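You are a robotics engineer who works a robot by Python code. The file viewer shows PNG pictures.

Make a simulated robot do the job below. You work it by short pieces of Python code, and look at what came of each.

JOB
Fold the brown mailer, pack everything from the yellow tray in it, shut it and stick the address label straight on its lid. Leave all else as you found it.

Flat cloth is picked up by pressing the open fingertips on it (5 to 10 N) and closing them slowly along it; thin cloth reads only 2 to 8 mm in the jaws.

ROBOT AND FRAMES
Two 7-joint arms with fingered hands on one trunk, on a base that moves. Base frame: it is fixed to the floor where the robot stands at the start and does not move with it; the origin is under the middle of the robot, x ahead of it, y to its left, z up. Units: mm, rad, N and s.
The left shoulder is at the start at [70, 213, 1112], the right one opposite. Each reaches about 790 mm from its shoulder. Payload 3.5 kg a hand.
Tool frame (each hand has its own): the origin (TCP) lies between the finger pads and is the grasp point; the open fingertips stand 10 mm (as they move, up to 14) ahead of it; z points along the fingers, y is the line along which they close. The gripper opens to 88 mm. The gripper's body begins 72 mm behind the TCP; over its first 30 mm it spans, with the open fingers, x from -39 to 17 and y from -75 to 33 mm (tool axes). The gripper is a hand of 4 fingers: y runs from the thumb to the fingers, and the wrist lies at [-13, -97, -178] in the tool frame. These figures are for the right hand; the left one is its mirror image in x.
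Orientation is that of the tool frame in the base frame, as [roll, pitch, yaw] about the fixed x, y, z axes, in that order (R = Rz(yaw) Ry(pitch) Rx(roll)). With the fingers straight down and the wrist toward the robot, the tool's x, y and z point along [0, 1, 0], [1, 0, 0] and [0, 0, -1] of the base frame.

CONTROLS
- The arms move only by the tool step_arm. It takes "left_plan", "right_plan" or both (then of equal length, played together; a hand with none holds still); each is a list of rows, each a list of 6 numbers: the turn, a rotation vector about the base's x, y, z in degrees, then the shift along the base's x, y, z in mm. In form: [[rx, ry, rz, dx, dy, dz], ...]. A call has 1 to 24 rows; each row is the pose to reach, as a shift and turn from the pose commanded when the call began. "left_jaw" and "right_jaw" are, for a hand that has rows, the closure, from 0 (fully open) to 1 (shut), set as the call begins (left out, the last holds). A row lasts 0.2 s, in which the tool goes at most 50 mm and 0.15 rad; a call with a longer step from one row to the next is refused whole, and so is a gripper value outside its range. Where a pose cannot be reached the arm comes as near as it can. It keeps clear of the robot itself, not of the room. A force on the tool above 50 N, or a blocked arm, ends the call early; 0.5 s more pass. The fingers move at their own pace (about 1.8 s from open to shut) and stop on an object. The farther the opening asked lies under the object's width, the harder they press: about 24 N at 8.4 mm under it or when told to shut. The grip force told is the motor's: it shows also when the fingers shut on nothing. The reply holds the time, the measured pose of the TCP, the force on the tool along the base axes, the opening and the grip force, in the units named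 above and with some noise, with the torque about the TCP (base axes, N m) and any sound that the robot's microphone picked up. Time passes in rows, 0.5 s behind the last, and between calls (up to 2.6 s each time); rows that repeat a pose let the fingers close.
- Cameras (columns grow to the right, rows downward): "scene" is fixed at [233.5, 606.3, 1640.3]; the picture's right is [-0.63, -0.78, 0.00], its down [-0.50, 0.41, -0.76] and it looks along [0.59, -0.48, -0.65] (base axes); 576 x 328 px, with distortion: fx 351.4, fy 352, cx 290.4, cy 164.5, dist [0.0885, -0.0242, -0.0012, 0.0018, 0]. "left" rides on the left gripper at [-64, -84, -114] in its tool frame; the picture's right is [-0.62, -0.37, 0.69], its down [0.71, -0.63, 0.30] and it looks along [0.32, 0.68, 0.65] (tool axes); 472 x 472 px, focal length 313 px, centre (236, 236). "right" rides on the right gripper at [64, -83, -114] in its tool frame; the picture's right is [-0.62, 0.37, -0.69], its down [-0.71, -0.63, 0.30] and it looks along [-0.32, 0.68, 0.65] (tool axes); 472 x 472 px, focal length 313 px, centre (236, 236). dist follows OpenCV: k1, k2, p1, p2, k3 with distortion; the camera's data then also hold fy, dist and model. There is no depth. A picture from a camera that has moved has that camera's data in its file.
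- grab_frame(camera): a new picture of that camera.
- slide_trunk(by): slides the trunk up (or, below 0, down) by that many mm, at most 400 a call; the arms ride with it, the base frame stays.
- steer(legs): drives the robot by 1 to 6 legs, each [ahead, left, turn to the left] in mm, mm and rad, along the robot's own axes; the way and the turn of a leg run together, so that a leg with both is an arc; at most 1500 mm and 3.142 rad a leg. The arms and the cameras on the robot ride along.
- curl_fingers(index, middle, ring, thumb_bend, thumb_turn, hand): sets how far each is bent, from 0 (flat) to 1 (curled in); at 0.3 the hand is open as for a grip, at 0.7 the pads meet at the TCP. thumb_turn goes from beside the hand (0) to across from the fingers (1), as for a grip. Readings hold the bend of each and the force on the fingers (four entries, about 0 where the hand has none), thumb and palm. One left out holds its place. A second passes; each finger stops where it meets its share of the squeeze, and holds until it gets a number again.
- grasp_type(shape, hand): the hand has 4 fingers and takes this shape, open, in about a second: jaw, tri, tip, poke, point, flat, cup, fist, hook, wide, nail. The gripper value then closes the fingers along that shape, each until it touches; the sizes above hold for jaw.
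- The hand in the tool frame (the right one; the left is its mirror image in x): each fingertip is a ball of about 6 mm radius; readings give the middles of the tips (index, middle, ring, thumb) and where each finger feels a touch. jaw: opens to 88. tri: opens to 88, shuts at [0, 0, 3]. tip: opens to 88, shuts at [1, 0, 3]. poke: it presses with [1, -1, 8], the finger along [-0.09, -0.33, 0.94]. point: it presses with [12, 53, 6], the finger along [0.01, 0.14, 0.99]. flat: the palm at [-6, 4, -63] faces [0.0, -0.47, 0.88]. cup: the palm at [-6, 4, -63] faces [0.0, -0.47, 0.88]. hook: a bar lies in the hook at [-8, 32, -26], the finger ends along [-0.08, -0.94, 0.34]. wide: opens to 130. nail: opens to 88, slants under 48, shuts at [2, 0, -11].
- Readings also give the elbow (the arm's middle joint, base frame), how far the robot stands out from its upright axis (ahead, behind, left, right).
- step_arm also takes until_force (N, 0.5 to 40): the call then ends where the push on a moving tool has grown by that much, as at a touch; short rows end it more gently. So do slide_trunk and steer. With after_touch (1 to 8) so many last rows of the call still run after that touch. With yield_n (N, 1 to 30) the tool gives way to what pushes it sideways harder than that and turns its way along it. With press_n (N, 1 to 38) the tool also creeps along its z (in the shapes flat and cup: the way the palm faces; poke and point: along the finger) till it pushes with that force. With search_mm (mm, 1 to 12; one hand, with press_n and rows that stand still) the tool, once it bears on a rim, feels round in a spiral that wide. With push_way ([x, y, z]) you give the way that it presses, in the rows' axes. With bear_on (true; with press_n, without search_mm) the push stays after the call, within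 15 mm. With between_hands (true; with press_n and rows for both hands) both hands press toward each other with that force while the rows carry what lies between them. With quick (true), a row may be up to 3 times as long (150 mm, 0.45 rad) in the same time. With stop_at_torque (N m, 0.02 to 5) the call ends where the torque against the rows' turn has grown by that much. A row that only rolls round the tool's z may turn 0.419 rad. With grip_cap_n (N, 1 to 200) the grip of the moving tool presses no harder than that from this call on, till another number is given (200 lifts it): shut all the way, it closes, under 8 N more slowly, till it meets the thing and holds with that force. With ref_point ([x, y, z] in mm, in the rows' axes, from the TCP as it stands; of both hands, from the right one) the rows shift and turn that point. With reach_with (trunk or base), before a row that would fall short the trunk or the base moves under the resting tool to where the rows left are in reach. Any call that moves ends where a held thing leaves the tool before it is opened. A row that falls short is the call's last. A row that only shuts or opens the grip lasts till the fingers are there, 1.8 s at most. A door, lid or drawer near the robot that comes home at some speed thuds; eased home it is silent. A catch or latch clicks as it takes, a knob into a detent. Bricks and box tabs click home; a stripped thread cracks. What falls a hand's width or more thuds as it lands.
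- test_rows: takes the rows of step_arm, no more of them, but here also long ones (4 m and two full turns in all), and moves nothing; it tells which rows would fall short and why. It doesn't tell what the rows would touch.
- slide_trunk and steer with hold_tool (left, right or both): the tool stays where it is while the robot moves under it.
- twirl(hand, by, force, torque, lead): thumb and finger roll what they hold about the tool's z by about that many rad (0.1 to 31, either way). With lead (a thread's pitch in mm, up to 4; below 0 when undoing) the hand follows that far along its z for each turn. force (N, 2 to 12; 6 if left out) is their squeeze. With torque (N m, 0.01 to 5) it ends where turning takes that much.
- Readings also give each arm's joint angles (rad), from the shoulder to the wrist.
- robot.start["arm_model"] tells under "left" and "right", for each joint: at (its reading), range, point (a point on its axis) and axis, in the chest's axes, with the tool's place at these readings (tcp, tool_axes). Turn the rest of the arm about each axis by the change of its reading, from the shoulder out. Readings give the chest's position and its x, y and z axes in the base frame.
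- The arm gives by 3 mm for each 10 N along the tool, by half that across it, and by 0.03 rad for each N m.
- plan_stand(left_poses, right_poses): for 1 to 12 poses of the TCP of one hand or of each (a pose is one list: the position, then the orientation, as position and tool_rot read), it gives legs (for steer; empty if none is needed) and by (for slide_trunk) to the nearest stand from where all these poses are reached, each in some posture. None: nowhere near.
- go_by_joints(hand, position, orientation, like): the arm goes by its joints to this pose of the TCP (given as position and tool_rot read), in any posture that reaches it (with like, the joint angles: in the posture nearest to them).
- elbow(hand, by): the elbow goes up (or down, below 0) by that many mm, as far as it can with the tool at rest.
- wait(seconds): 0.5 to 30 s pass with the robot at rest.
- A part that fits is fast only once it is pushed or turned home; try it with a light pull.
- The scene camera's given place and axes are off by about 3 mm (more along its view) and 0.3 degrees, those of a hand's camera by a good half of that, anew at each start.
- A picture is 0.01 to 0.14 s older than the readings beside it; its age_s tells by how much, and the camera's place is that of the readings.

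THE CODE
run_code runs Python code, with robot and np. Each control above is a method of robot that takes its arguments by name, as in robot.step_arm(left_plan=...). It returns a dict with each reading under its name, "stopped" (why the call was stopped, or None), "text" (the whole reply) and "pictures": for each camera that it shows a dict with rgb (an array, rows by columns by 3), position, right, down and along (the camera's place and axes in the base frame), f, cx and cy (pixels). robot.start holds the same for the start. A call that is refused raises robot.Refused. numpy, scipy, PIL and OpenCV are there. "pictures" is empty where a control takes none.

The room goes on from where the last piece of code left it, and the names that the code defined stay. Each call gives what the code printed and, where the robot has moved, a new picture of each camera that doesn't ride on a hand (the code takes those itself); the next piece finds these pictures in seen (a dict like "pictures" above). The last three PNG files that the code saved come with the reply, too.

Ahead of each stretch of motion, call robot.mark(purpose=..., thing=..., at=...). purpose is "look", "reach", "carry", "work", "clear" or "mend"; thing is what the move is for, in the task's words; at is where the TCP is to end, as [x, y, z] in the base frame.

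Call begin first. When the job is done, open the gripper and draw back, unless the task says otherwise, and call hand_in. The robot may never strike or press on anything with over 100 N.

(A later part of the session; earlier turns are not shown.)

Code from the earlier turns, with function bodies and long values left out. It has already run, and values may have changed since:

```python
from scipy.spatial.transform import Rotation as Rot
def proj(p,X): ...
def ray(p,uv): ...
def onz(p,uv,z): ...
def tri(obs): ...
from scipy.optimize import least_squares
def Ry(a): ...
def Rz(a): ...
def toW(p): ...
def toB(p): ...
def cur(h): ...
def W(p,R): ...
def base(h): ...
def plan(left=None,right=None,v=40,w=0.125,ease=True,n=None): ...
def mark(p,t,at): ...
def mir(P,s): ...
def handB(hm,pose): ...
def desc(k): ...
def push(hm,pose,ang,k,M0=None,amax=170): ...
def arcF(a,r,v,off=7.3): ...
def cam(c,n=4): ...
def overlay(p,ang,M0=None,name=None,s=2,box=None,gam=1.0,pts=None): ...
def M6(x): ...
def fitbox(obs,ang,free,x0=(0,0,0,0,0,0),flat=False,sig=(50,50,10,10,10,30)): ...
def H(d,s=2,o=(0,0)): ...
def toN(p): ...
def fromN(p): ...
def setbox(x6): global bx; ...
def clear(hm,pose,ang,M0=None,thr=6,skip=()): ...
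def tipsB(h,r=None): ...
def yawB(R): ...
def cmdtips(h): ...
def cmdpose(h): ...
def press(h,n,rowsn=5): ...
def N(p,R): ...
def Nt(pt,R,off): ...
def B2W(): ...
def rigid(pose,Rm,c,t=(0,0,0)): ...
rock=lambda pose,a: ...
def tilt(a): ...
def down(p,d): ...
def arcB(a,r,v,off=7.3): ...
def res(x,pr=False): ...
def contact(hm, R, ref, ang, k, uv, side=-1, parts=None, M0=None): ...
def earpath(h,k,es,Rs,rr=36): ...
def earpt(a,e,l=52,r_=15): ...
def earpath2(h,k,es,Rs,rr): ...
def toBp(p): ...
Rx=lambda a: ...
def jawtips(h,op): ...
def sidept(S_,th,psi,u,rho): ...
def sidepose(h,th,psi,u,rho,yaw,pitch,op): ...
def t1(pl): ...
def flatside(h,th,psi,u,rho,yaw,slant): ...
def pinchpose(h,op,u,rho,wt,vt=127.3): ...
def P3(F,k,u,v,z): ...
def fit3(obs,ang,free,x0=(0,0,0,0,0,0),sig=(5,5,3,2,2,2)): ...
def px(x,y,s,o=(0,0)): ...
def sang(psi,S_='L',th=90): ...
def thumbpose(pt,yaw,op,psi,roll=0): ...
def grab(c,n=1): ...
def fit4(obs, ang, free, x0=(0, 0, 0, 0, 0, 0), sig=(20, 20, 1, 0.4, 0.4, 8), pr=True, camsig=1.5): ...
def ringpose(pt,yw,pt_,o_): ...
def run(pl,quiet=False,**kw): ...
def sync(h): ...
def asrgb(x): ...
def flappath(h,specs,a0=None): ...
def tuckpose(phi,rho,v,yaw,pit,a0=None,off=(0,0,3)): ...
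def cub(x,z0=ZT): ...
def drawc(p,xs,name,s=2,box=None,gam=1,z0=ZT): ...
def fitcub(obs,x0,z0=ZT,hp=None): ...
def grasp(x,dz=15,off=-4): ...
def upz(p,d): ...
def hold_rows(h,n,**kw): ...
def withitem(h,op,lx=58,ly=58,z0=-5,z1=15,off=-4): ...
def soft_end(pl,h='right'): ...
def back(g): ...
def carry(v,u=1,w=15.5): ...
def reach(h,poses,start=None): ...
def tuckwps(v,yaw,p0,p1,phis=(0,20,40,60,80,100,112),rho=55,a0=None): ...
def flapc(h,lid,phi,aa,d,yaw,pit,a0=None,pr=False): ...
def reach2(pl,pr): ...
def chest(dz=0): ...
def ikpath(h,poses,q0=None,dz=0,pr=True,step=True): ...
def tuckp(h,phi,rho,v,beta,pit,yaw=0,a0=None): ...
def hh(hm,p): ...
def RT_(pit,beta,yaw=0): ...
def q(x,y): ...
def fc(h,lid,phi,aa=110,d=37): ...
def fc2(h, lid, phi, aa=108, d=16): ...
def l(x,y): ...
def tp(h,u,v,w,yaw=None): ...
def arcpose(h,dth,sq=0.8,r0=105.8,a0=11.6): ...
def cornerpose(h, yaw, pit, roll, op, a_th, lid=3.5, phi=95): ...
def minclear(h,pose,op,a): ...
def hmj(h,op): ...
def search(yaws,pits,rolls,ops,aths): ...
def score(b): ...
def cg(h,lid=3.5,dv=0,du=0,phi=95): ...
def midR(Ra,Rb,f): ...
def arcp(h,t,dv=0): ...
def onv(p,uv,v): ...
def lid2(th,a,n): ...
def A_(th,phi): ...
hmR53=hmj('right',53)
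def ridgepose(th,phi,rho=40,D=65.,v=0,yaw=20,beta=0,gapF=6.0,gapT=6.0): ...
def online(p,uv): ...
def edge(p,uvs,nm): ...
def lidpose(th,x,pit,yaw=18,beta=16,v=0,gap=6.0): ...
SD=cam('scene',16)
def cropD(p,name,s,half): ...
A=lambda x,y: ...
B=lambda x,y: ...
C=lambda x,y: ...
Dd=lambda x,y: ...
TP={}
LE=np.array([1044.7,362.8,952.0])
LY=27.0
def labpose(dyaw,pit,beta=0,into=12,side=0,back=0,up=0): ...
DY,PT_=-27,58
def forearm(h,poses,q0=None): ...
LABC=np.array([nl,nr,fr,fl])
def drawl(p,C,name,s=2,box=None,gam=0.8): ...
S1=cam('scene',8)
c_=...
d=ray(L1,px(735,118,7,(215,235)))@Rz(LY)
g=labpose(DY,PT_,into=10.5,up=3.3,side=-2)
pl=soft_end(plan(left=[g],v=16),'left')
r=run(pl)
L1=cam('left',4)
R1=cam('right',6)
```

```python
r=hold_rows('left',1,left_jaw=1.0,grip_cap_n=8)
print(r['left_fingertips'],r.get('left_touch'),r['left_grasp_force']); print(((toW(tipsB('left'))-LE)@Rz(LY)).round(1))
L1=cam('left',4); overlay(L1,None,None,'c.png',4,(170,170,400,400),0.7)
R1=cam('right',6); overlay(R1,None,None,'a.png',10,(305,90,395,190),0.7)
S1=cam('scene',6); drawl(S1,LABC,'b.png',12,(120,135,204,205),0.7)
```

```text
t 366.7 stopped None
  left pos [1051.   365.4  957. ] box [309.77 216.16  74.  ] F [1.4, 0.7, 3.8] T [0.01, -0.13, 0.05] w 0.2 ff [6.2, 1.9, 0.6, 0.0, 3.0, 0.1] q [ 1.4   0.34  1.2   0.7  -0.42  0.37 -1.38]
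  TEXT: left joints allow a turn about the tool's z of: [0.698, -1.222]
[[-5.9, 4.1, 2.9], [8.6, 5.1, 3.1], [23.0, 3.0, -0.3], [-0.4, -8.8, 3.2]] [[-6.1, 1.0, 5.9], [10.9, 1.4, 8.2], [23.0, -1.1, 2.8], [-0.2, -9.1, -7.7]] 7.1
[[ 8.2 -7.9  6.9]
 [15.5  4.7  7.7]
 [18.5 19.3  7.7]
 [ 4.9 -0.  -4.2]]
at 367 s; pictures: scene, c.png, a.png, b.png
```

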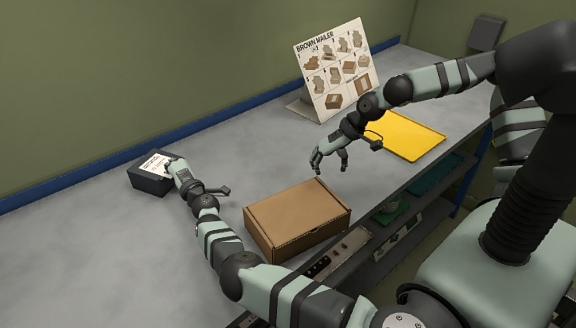

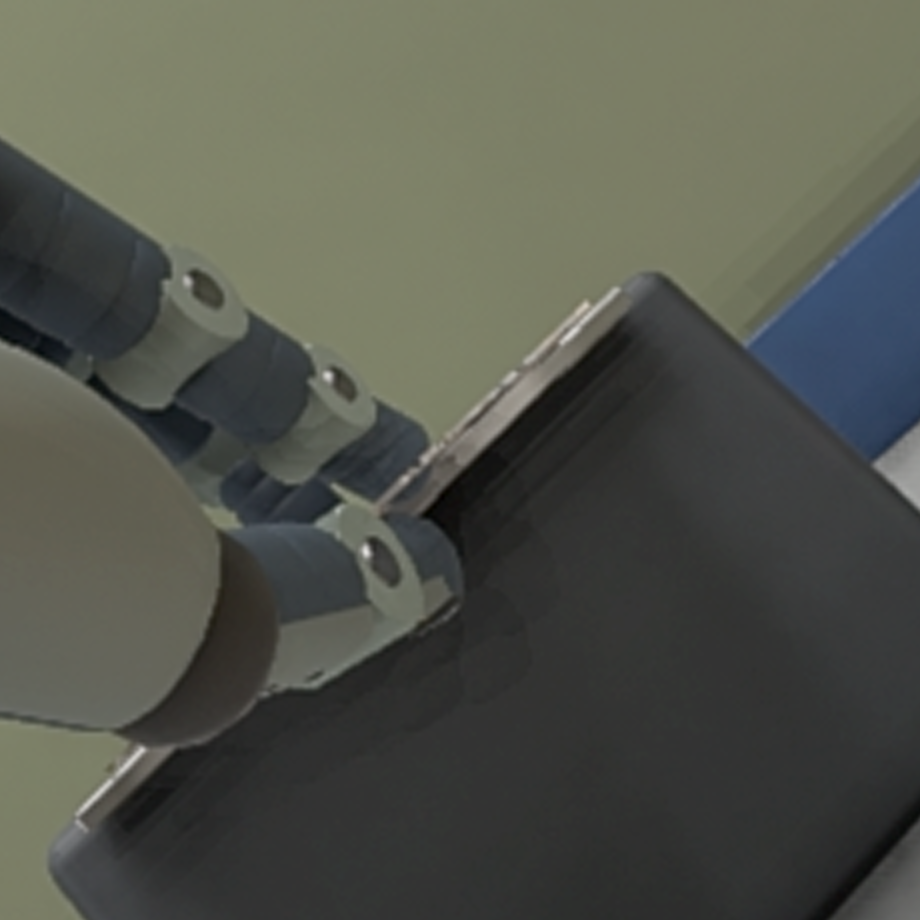

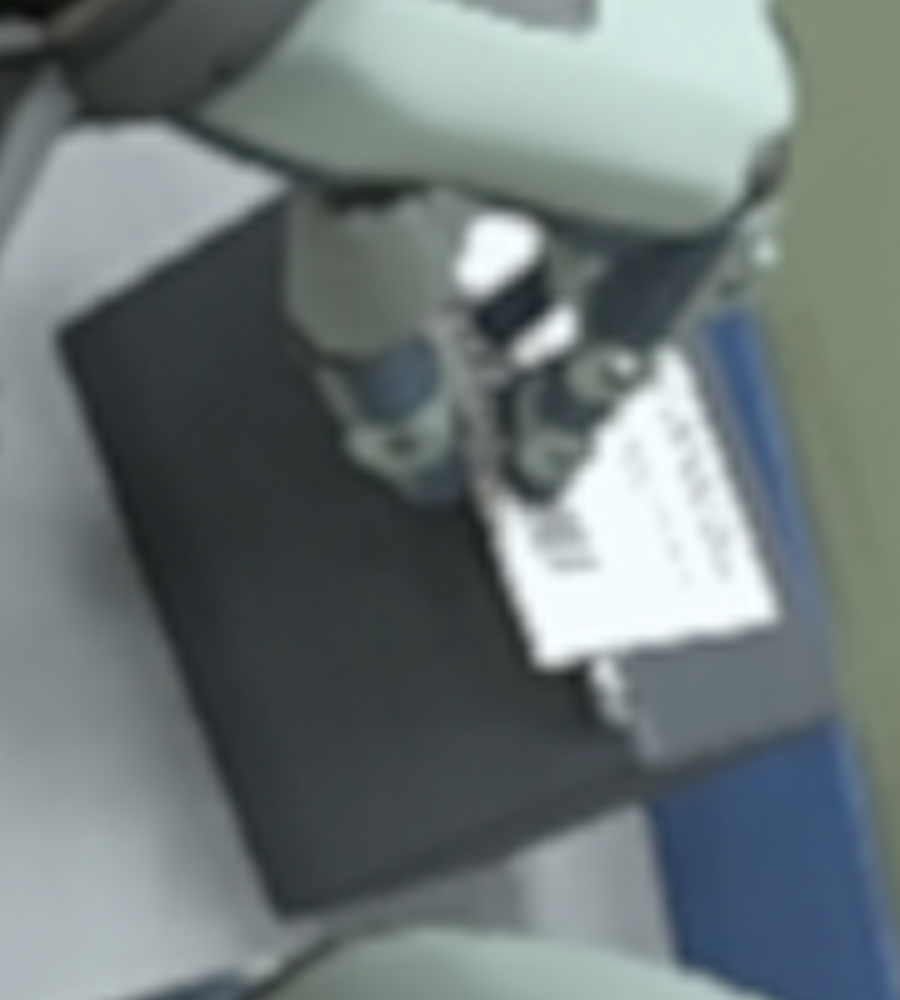

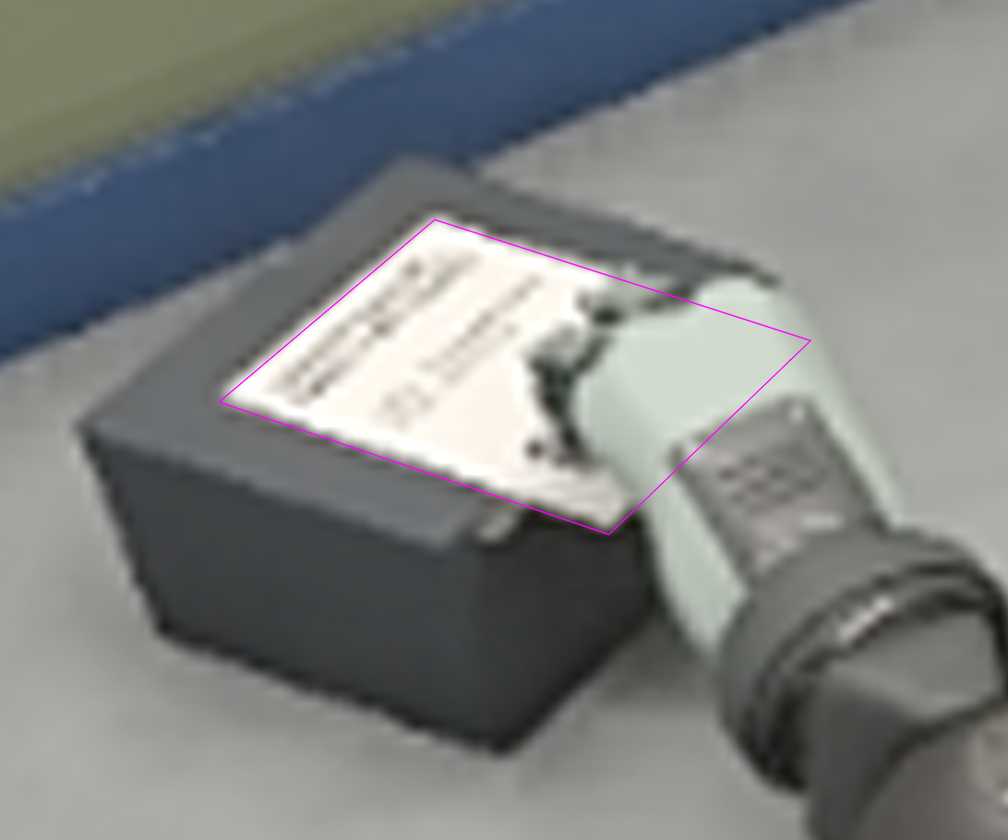

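```python
p=base('left'); Lx=Rz(LY)
pl={'left':[(p[0]+Lx@np.array([-a,0,b]),p[1]) for a,b in [(1,2.5),(3,5),(5.5,7.5),(8,10),(10,12)]]}
mark('carry','address label off the dispenser',pl['left'][-1][0])
r=run(pl,until_force=10)
print(r['left_fingertips'],r.get('left_touch'),r['left_grasp_force']); print(((toW(tipsB('left'))-LE)@Rz(LY)).round(1))
L1=cam('left',4); overlay(L1,None,None,'c.png',4,(170,170,400,400),0.7)
R1=cam('right',6); overlay(R1,None,None,'a.png',10,(305,90,395,190),0.7)
S1=cam('scene',6); drawl(S1,LABC,'b.png',12,(120,135,204,205),0.7)
```

```text
t 368.1 stopped None
  left pos [1043.   361.1  968.7] box [302.39 210.87  85.7 ] F [-0.2, -0.4, -0.1] T [0.01, -0.03, -0.02] w 0.2 ff [4.6, 1.6, 0.2, 0.0, 5.8, 0.0] q [ 1.4   0.4   1.27  0.83 -0.42  0.42 -1.47]
  right pos [ 718.8   69.3 1020.7] box [  18.25 -120.07  137.7 ] F [0.1, 0.1, 0.5] T [0.02, 0.03, 0.0] w 55.6 ff [0.0, 0.1, 0.1, 0.1, 0.0, 0.1] q [ 2.48  0.58  0.88  1.97  0.61 -0.34 -0.95]
  TEXT: left joints allow a turn about the tool's z of: [1.047, -1.396]
  err left [-0.49 -0.21 -0.19] [ 0.    0.27 -0.16]
[[-3.9, 3.0, 2.9], [8.9, 3.2, 1.8], [23.1, 0.7, -0.6], [-1.1, -5.6, 1.4]] [[-4.2, -1.1, 3.9], [8.6, -1.0, 3.3], None, [0.5, -2.1, 0.4]] 8.2
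[[-0.5 -6.1 17.7]
 [ 4.7  5.7 18.4]
 [ 8.1 19.9 17.6]
 [-4.4 -0.9 11.2]]
at 368 s; pictures: scene, c.png, a.png, b.png
```

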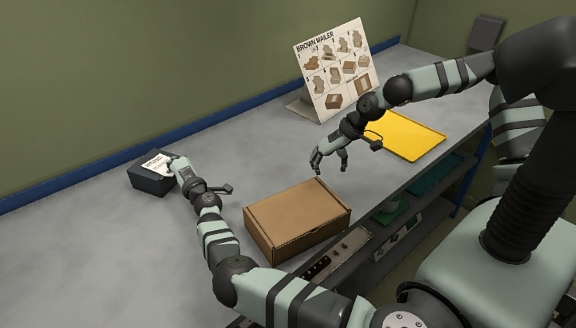

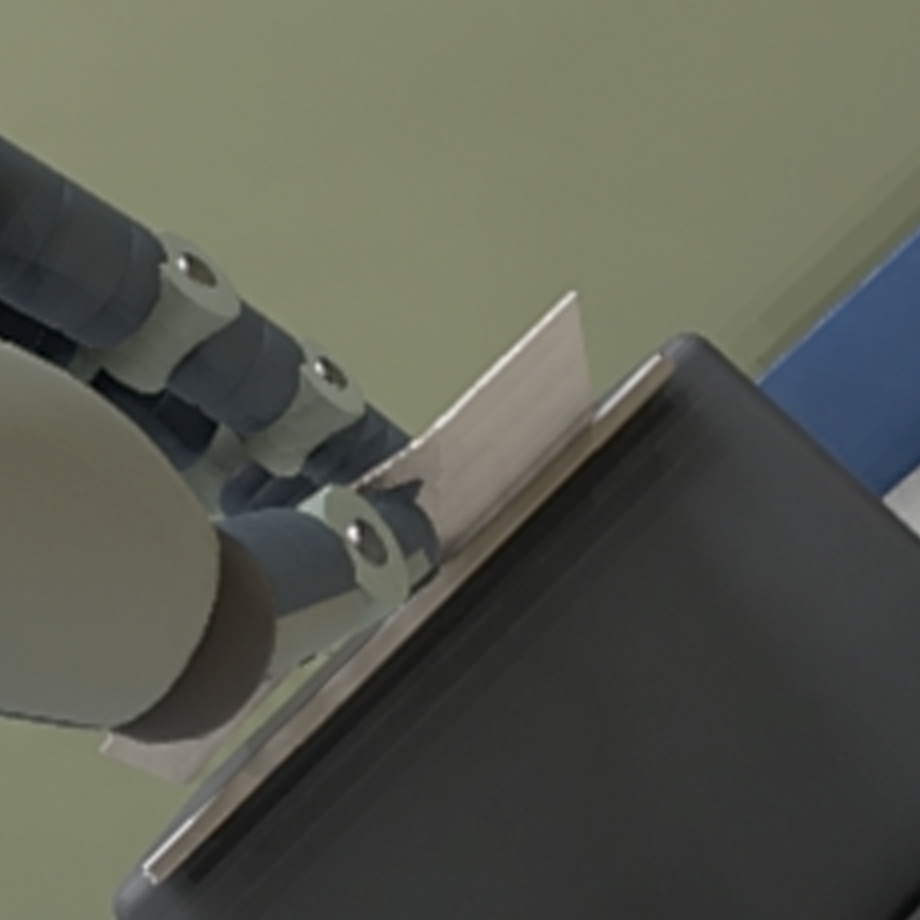

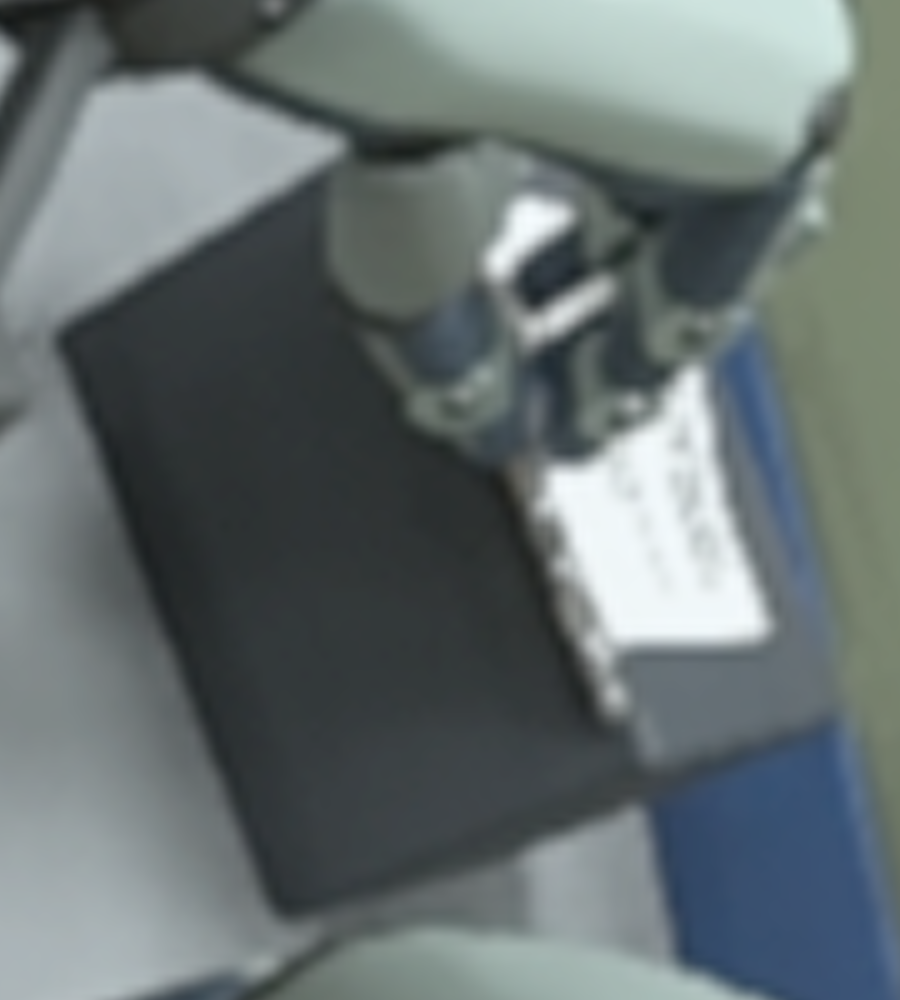

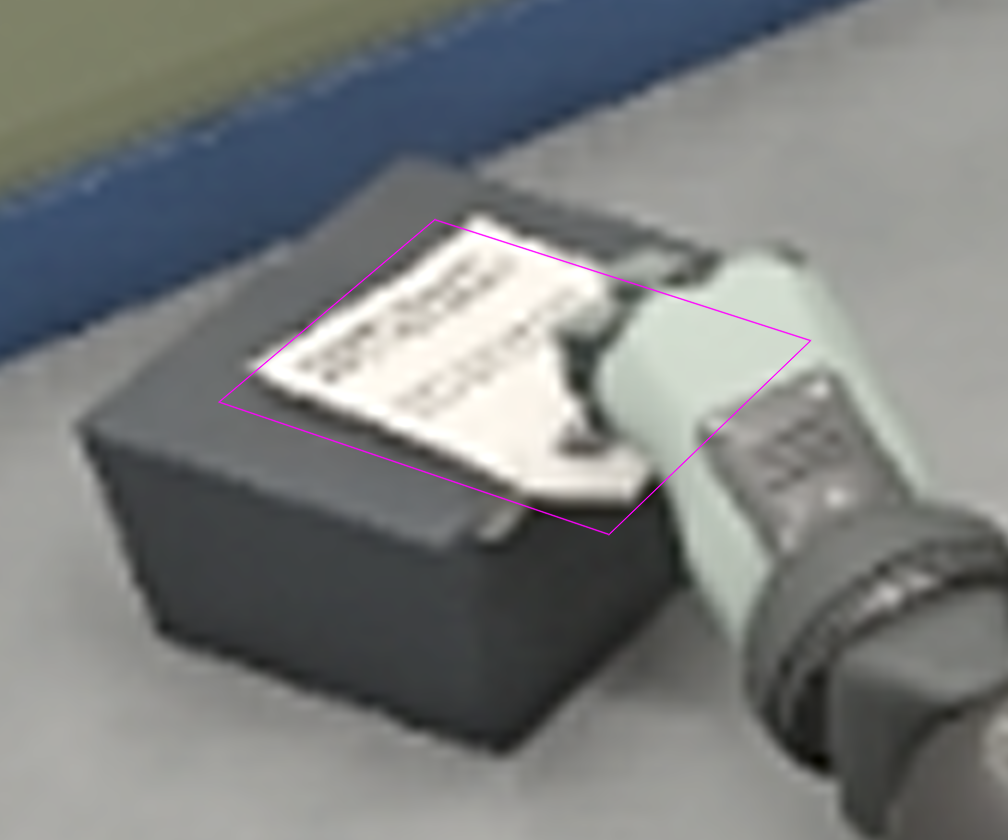

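```python
p=base('left')
wl=[(p[0]+Lx@np.array([-8,0,25]),p[1]),(p[0]+Lx@np.array([-45,0,75]),Ry(-6)@p[1])]
pl=plan(left=wl,v=16); print(t1(pl))
mark('carry','address label to the mailer lid',toW((-45,-22,100)))
r=run(pl)
print(r['left_fingertips'],r.get('left_touch'),r['left_grasp_force'])
L1=cam('left',4); overlay(L1,None,None,'c.png',2,None,0.7)
R1=cam('right',6); overlay(R1,None,None,'a.png',6,(290,50,440,200),0.7)
S1=cam('scene',6); overlay(S1,None,None,'b.png',10,(115,115,215,205),0.7)
```

```text
(7, 'every row is in reach')
t 369.9 stopped None
  left pos [1004.4  341.4 1044.3] box [266.63 186.39 161.3 ] F [0.1, 0.4, 0.2] T [0.01, 0.05, 0.03] w 0.1 ff [3.5, 1.6, 0.0, 0.0, 5.6, 0.0] q [ 1.55  0.55  1.22  1.24 -0.52  0.65 -1.59]
  right pos [ 718.7   69.3 1020.8] box [  18.15 -120.08  137.8 ] F [0.8, -0.3, 0.7] T [0.02, 0.0, 0.01] w 55.6 ff [0.0, 0.0, 0.0, 0.0, 0.0, 0.0] q [ 2.48  0.58  0.88  1.97  0.61 -0.34 -0.95]
  TEXT: left joints allow a turn about the tool's z of: [2.443, -2.269]
  err left [0.9  0.71 0.41] [-0.06  0.14  0.01]
[[-5.8, 1.8, 2.8], [8.9, 3.5, 3.1], [23.1, 0.7, -0.6], [-1.1, -5.6, 1.4]] [[-5.0, -1.2, 3.0], [9.2, -2.0, 0.9], None, [-0.3, -2.1, 1.5]] 7.6
at 370 s; pictures: scene, c.png, a.png, b.png
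```

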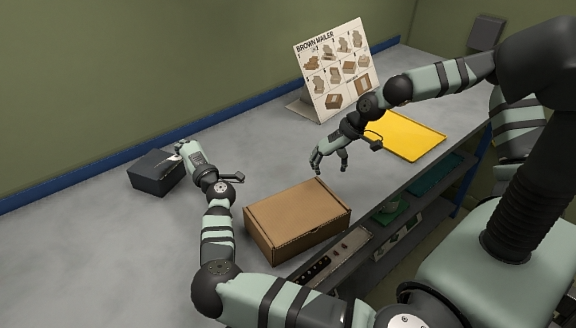

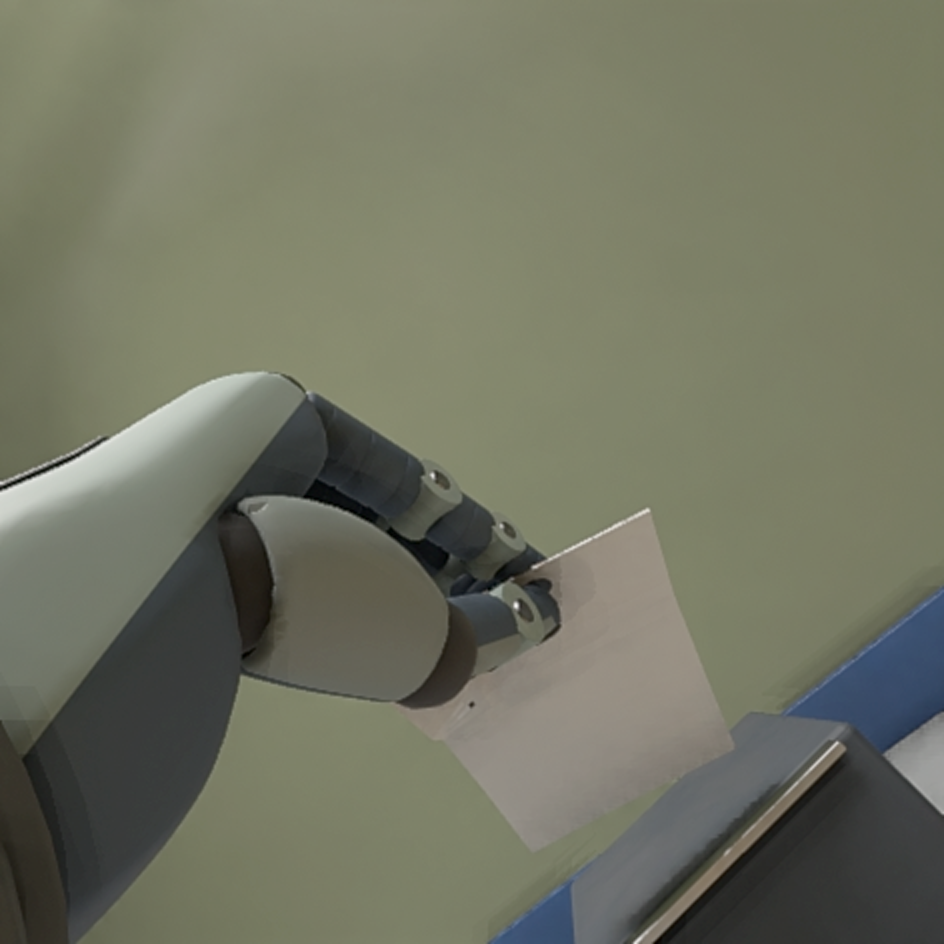

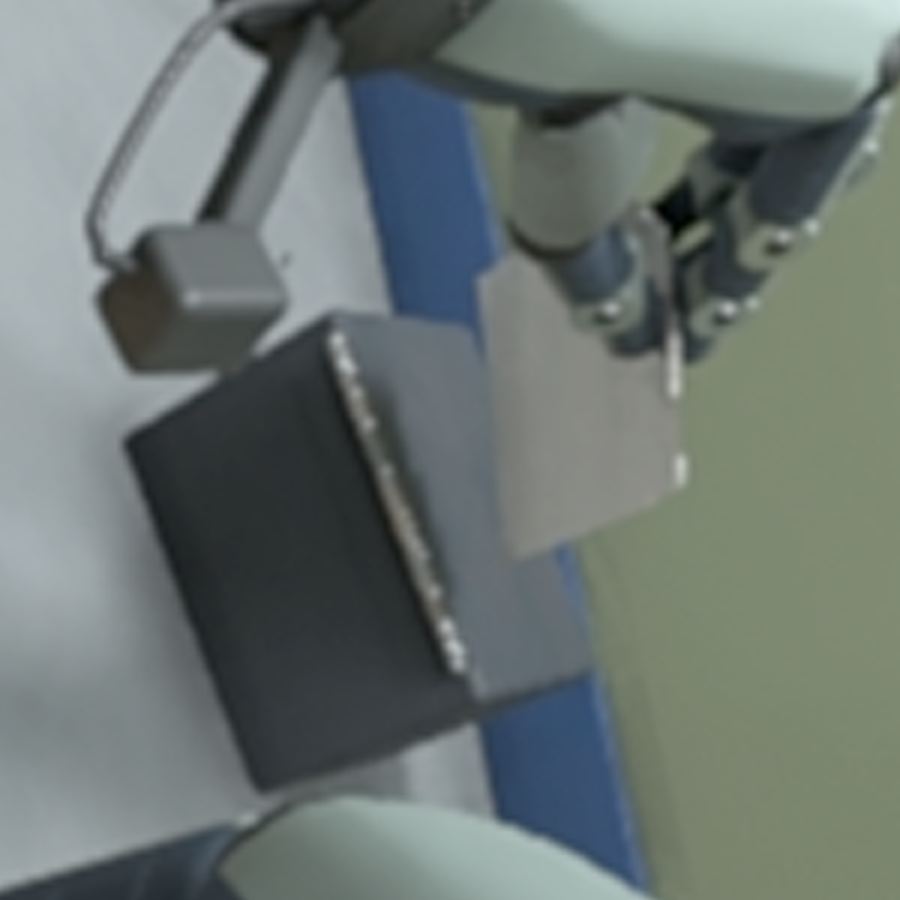

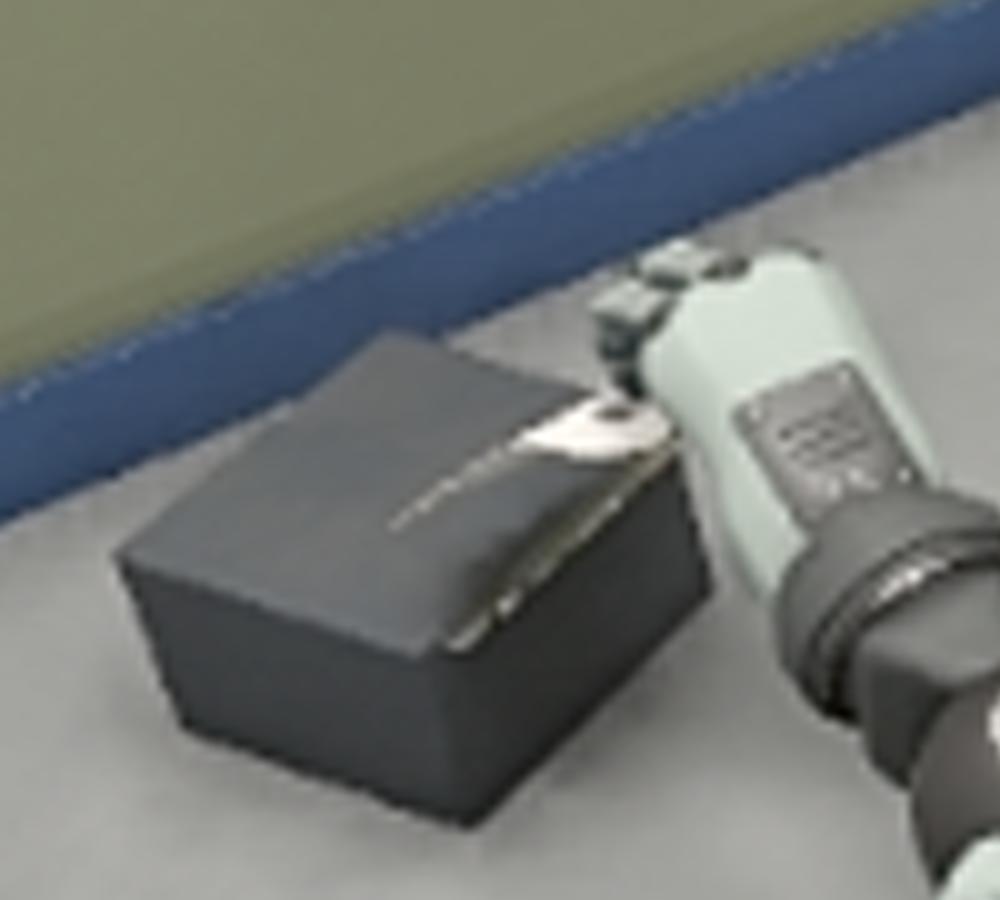

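```python
L1=cam('left',10); overlay(L1,None,None,'c.png',5,(185,240,380,435),0.8)
LW,LLen=77.0,115.5
def labpts(x,T,R):
    # x: tab pose in the tool (pos3, rotvec3), hinge angle (down +), tab length -> 6 corners nl,nr,hr,fr,fl,hl in world
    Rt=Rot.from_rotvec(x[3:6]).as_matrix(); a=np.radians(x[6]); t=x[7]; m=LLen-t
    P_=np.array([[0,LW/2,0],[0,-LW/2,0],[t,-LW/2,0],[t+m*np.cos(a),-LW/2,-m*np.sin(a)],[t+m*np.cos(a),LW/2,-m*np.sin(a)],[t,LW/2,0]])
    return T+(x[:3]+P_@Rt.T)@R.T
def fitlab(obs,x0,pose):
    def rs(x):
        C_=labpts(x,*pose); r_=[]
        for p,i,uv,w_ in obs:
            if isinstance(i,int): r_+=list((proj(p,C_[i:i+1])[0]-uv)*w_)
            else:
                A1,B1=proj(p,C_[list(i)]); t=(B1-A1)/np.linalg.norm(B1-A1); r_.append(w_*(t[0]*(uv-A1)[1]-t[1]*(uv-A1)[0]))
        Rt=Rot.from_rotvec(x[3:6]).as_matrix(); r_.append(0.5*((np.array([-1,-1.5,2])-x[:3])@Rt[:,2])); r_.append((x[7]-27)*0.3)
        return np.array(r_)
    o=least_squares(rs,x0,loss='soft_l1'); print('res',rs(o.x).round(1)); return o.x
b=np.radians(23.4); Rt0=np.array([[np.sin(b),0,np.cos(b)],[np.cos(b),0,-np.sin(b)],[0,1,0]]).T
x0=np.r_[-3,-1.5,-6,Rot.from_matrix(Rt0).as_rotvec(),10,27]
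obs=[(L1,1,l(650,509),1),(L1,3,l(734,747),1),(L1,4,l(533,851),1),(L1,5,l(443,741),1),(L1,(0,1),l(545,562),1),(L1,(0,5),l(400,708),1),(L1,(2,3),l(690,638),1),(L1,(1,2),l(662,558),1),
 (R1,1,px(684,484,6,(290,50)),0.5),(R1,3,px(520,560,6,(290,50)),0.5),(R1,4,px(478,280,6,(290,50)),0.5),(S1,4,px(388,532,10,(115,115)),0.4),(S1,5,px(512,447,10,(115,115)),0.4)]
XL=fitlab(obs,x0,cur('left')); print(XL.round(2)); Rt=Rot.from_rotvec(XL[3:6]).as_matrix(); print(Rt.T.round(3))
C_=labpts(XL,*cur('left')); print(C_.round(0)); m_=C_[3]-C_[2]; print('main slope',np.degrees(np.arcsin(m_[2]/np.linalg.norm(m_))),'tab slope',np.degrees(np.arcsin((C_[2]-C_[1])[2]/XL[7])),'roll',np.degrees(np.arcsin((C_[0]-C_[1])[2]/LW)))
print('tips in tab frame',((np.array(r['left_fingertips'])-XL[:3])@Rt).round(1))
drawl(L1,C_,'a.png',5,(185,240,380,435))
```

```text
res [-1.2  0.   0.3 -0.5 -0.5  0.5 -1.   0.3 -0.9  1.8  0.4  0.6  0.8 -0.5 -0.3  0.4  0.9 -0.2 -0.5 -0.1 -0.1 -0.2  0.6  6.1]
[ 0.04 -1.59 -7.18 -1.29 -0.78 -0.91 10.54 47.26]
[[ 0.45 -0.12  0.89]
 [ 0.89  0.04 -0.45]
 [ 0.02  0.99  0.12]]
[[ 982.  376. 1055.]
 [1012.  307. 1037.]
 [1047.  328. 1014.]
 [1090.  358.  970.]
 [1060.  427.  988.]
 [1018.  397. 1032.]]
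main slope -39.95391167345877 tab slope -29.851295810073182 roll 13.517044787161845
tips in tab frame [[ 5.8 -9.5  4.5]
 [12.5  3.5  6.5]
 [15.9 17.7  3.5]
 [ 7.6 -5.  -2.9]]
at 370 s; pictures: c.png, a.png
```

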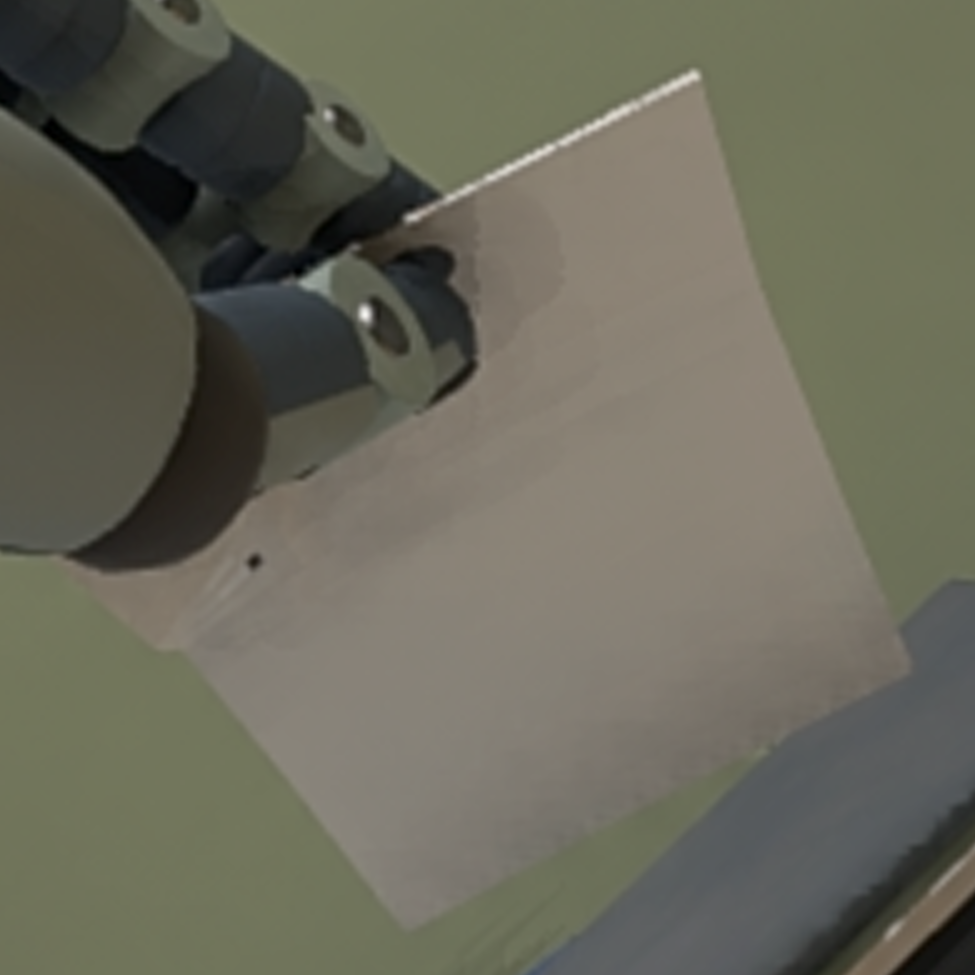

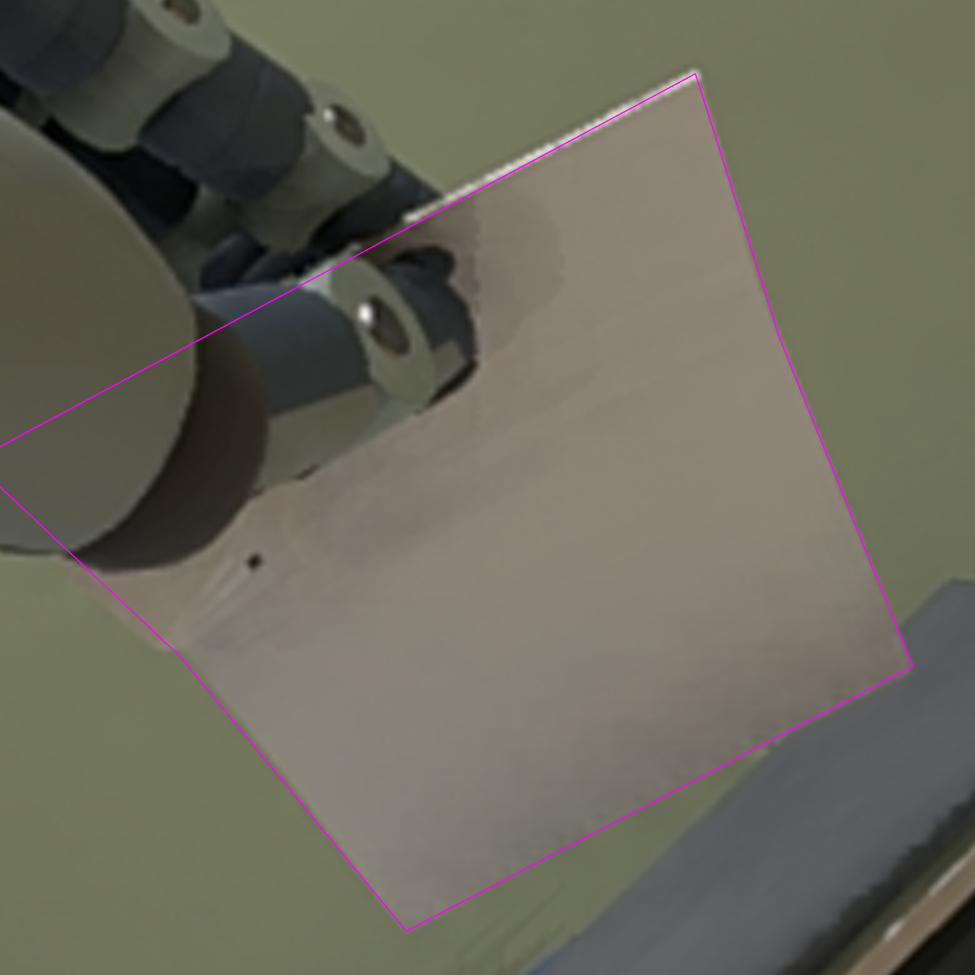

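```python
R1=cam('right',10); S1=cam('scene',12)
overlay(R1,None,None,'a.png',3,(0,0,270,345),0.8); overlay(S1,None,None,'b.png',8,(235,168,360,275),0.7)
```

```text
at 370 s; pictures: a.png, b.png
```

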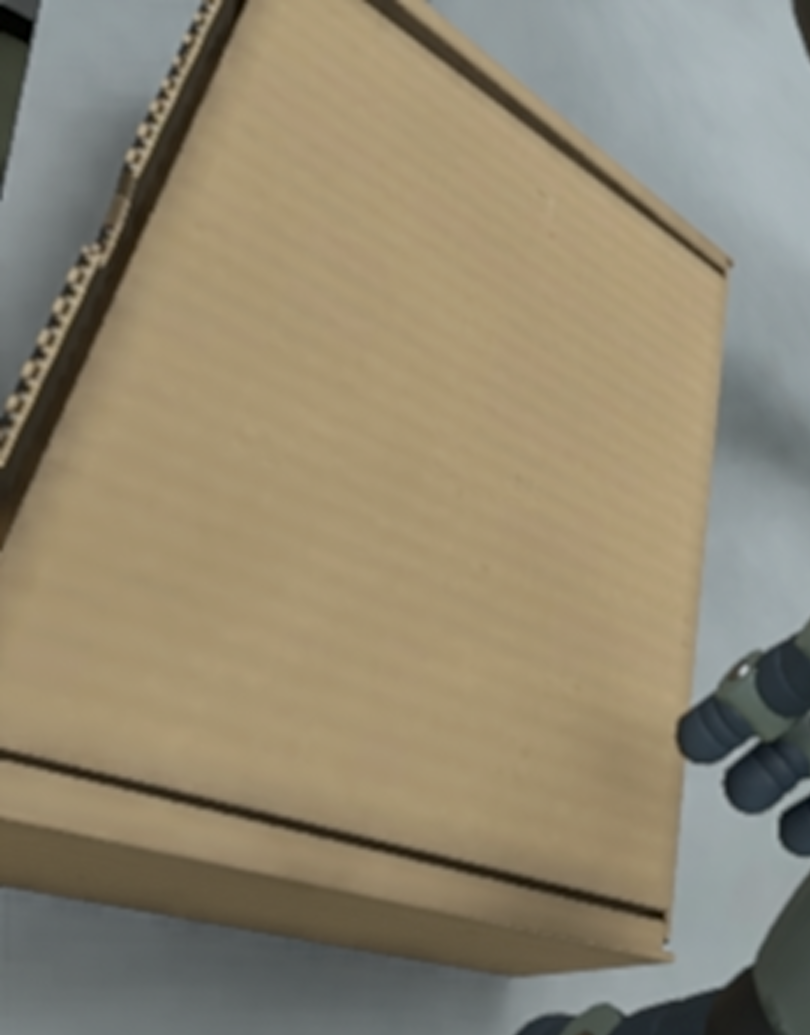

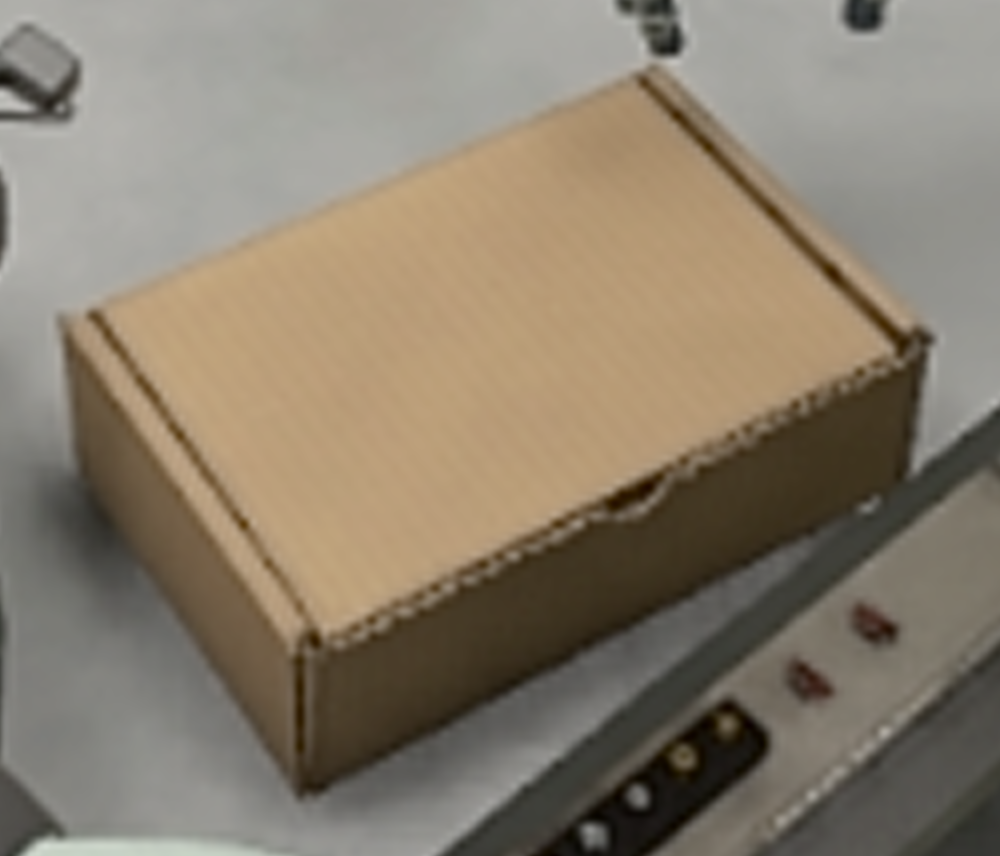

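```python
def lz(p,uv,w=75.5): return toB(onz(p,uv,883+w))[:2].round(1)
rr=lambda x,y:px(x,y,3); ss=lambda x,y:px(x,y,8,(235,168))
print('R: right gap',[lz(R1,rr(*a),76.5) for a in [(2,752),(330,833),(663,915)]])
print('R: left wall inner top',[lz(R1,rr(*a),77) for a in [(393,2),(560,135),(724,267)]])
print('R: back edge',[lz(R1,rr(*a)) for a in [(727,280),(705,540),(672,905)]])
print('R: front edge',[lz(R1,rr(*a),74) for a in [(246,2),(130,270),(2,548)]])
print('S: left gap',[lz(S1,ss(*a),76.5) for a in [(95,315),(245,525),(310,630)]])
print('S: right gap',[lz(S1,ss(*a),76) for a in [(642,78),(775,215),(903,345)]])
print('S: back edge',[lz(S1,ss(*a)) for a in [(105,305),(370,185),(635,72)]])
print('S: front wall top',[lz(S1,ss(*a),75) for a in [(330,643),(560,527),(890,362)]])
for nm,a,b in [('back-left top',rr(732,262),ss(57,316)),('back-right top',rr(674,958),ss(660,62))]: X,e=tri([(R1,a),(S1,b)]); print(nm,toB(X).round(1),np.round(e,1))
```

```text
R: right gap [array([ -69.7, -108.9]), array([ -16.7, -108.6]), array([  65.7, -107.9])]
R: left wall inner top [array([-53.8, 108.5]), array([ -1.5, 109.6]), array([ 64.5, 110.4])]
R: back edge [array([ 67.5, 108. ]), array([68.6,  3.1]), array([  69. , -104.7])]
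R: front edge [array([-81.7,  76.8]), array([-80.5,  -9.5]), array([-80.6, -74.8])]
S: left gap [array([ 63.8, 111.1]), array([-37.3, 110.5]), array([-81. , 112.6])]
S: right gap [array([  65.5, -107.4]), array([ -14.7, -106.6]), array([ -83.4, -106.4])]
S: back edge [array([ 67., 106.]), array([69.8,  3.4]), array([  69.9, -107.4])]
S: front wall top [array([-87. , 109.4]), array([-86.8,  28.7]), array([-86.4, -98.8])]
back-left top [ 71.2 121.1  73.8] [0.8 0.8]
back-right top [  69.4 -117.6   76.8] [0.6 0.6]
at 370 s; pictures: none, as the robot has not moved
```

```python
TGT=np.array([50.3,-20.7,75.3]); TYAW=0.3
def layp(slope,far,XL_,hinge=None):
    x=XL_.copy()
    if hinge is not None: x[6]=hinge
    Rt=Rot.from_rotvec(x[3:6]).as_matrix(); R=Rz(TYAW)@Ry(slope)@Rt.T
    C_=labpts(x,np.zeros(3),R); return W(np.array(far)-(C_[3]+C_[4])/2,R)
hov=layp(16,TGT+[0,0,30],XL,12); print(toB(hov[0]).round(0),toB(labpts(XL,*hov)).round(0).tolist())
c=base('left')
wl=[(np.array([900,300,1075.]),midR(c[1],hov[1],0.4)),(toW((20,25,185)),midR(c[1],hov[1],0.85)),hov]
pl=plan(left=wl,v=30,w=0.09); print(t1(pl))
hmL0=hmj('left',0); hmRhold=hmR53; XR=handB(hmR53,cur('right')); a_=A_(90,88); M0=M6([-8,1,1.5,0,0,0.3])
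for p in pl['left']:
    Cb=toB(labpts(XL,*p)); print(toB(p[0]).round(0),'label low',Cb[:,2].min().round(0),'minv',Cb[:,1].min().round(0),hh(hmL0,p),clear(hmL0,p,a_,M0,thr=25)[:2])
low=layp(8,TGT,XL,0); print(toB(low[0]).round(0),clear(hmL0,low,a_,M0,thr=25))
print(forearm('left',[c]+pl['left']+[layp(16,TGT,XL,5),low]))
```

```text
[-49. -24. 151.] [[-56.0, 17.0, 150.0], [-55.0, -60.0, 150.0], [-10.0, -60.0, 137.0], [51.0, -59.0, 107.0], [51.0, 18.0, 107.0], [-10.0, 17.0, 137.0]]
(15, 'every row is in reach')
[253. 179. 167.] label low 94.0 minv 146.0 165 cam-middle1 []
[230. 167. 177.] label low 106.0 minv 133.0 152 cam-middle1 []
[207. 155. 185.] label low 117.0 minv 120.0 142 cam-middle1 []
[183. 141. 191.] label low 125.0 minv 106.0 135 cam-middle1 []
[159. 126. 192.] label low 129.0 minv 91.0 129 cam-index1 []
[136. 111. 192.] label low 131.0 minv 75.0 125 cam-index1 []
[113.  94. 191.] label low 133.0 minv 59.0 124 cam-index1 []
[ 91.  78. 190.] label low 134.0 minv 42.0 126 cam-index1 ['front:wrist 23@(-215,133)', 'outL:wrist 23@(-89,256)']
[ 68.  61. 189.] label low 135.0 minv 25.0 127 index-middle1 ['front:wrist 21@(-211,123)', 'feL:wrist 23@(-211,93)']
[ 46.  44. 187.] label low 135.0 minv 8.0 109 index-middle1 []
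[ 24.  28. 185.] label low 135.0 minv -8.0 94 index-index1 []
[  1.  12. 180.] label low 132.0 minv -24.0 80 index-index1 []
[-20.  -3. 170.] label low 124.0 minv -39.0 74 index-index1 []
[-40. -18. 157.] label low 112.0 minv -53.0 76 index-index1 []
[-49. -24. 151.] label low 107.0 minv -60.0 79 index-index1 []
[-58. -24.  93.] ['front:thumb1 -10@(-145,-17)', 'lid:thumb -8@(297,-21)', 'tuck:thumb -8@(302,-20)']
[(65, 119, 0.94), (63, 123, 0.9), (62, 128, 0.81), (63, 132, 0.72), (62, 133, 0.63), (56, 130, 0.53), (49, 125, 0.45), (43, 121, 0.39), (37, 117, 0.36), (33, 112, 0.34), (28, 107, 0.34), (27, 99, 0.28), (30, 92, 0.21), (34, 83, 0.17), (42, 77, 0.15), (48, 75, 0.14), (47, 46, 0.23), (45, 21, 0.35)]
at 370 s; pictures: scene
```

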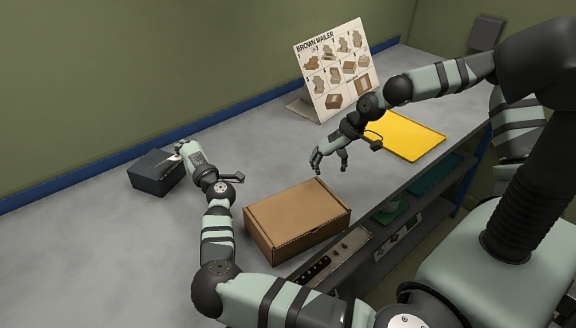

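```python
wl=[(np.array([900,300,1080.]),midR(c[1],hov[1],0.4)),(toW((25,28,194)),midR(c[1],hov[1],0.85)),hov]
pl=plan(left=wl,v=28,w=0.09)
r=run(pl)
print(r['left_fingertips'],r.get('left_touch'),r['left_grasp_force'])
Cm=labpts(np.r_[XL[:6],12,XL[7]],*cur('left'))
TR_=toW([[TGT[0]-LLen,TGT[1]+LW/2,74.3],[TGT[0]-LLen,TGT[1]-LW/2,74.3],[TGT[0],TGT[1]-LW/2,75.3],[TGT[0],TGT[1]+LW/2,75.3]])
L1=cam('left',8); drawl(L1,Cm,'c.png',3,(130,200,472,472))
R1=cam('right',8); drawl(R1,Cm,'a.png',3,(0,0,300,345))
S1=cam('scene',8); drawl(S1,Cm,'b.png',8,(235,155,360,275),0.7)
```

```text
t 374.2 stopped None
  left pos [ 665.8  173.8 1033.4] box [-47.7  -23.22 150.4 ] F [0.3, -0.3, 0.0] T [-0.01, 0.0, 0.0] w 0.1 ff [3.6, 2.2, 0.1, 0.1, 5.2, 0.1] q [ 0.88  0.73  1.32  2.37 -1.26  0.12 -2.7 ]
  right pos [ 718.6   69.3 1020.8] box [  18.05 -120.1   137.8 ] F [0.5, -0.5, -0.3] T [0.02, 0.01, 0.0] w 55.6 ff [0.1, 0.0, 0.0, 0.1, 0.0, 0.1] q [ 2.47  0.58  0.88  1.96  0.61 -0.34 -0.95]
  TEXT: left joints allow a turn about the tool's z of: [1.222, -0.698]
  err left [ 1.07  1.18 -0.65] [-0.04  0.48  0.17]
[[-5.8, 1.8, 2.8], [8.8, 1.5, 2.6], [22.7, 1.0, -1.5], [-1.1, -5.6, 1.4]] [[-4.5, -2.1, 2.7], [8.8, -2.1, 2.1], None, [-0.5, -1.9, 2.6]] 8.5
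at 374 s; pictures: scene, c.png, a.png, b.png
```

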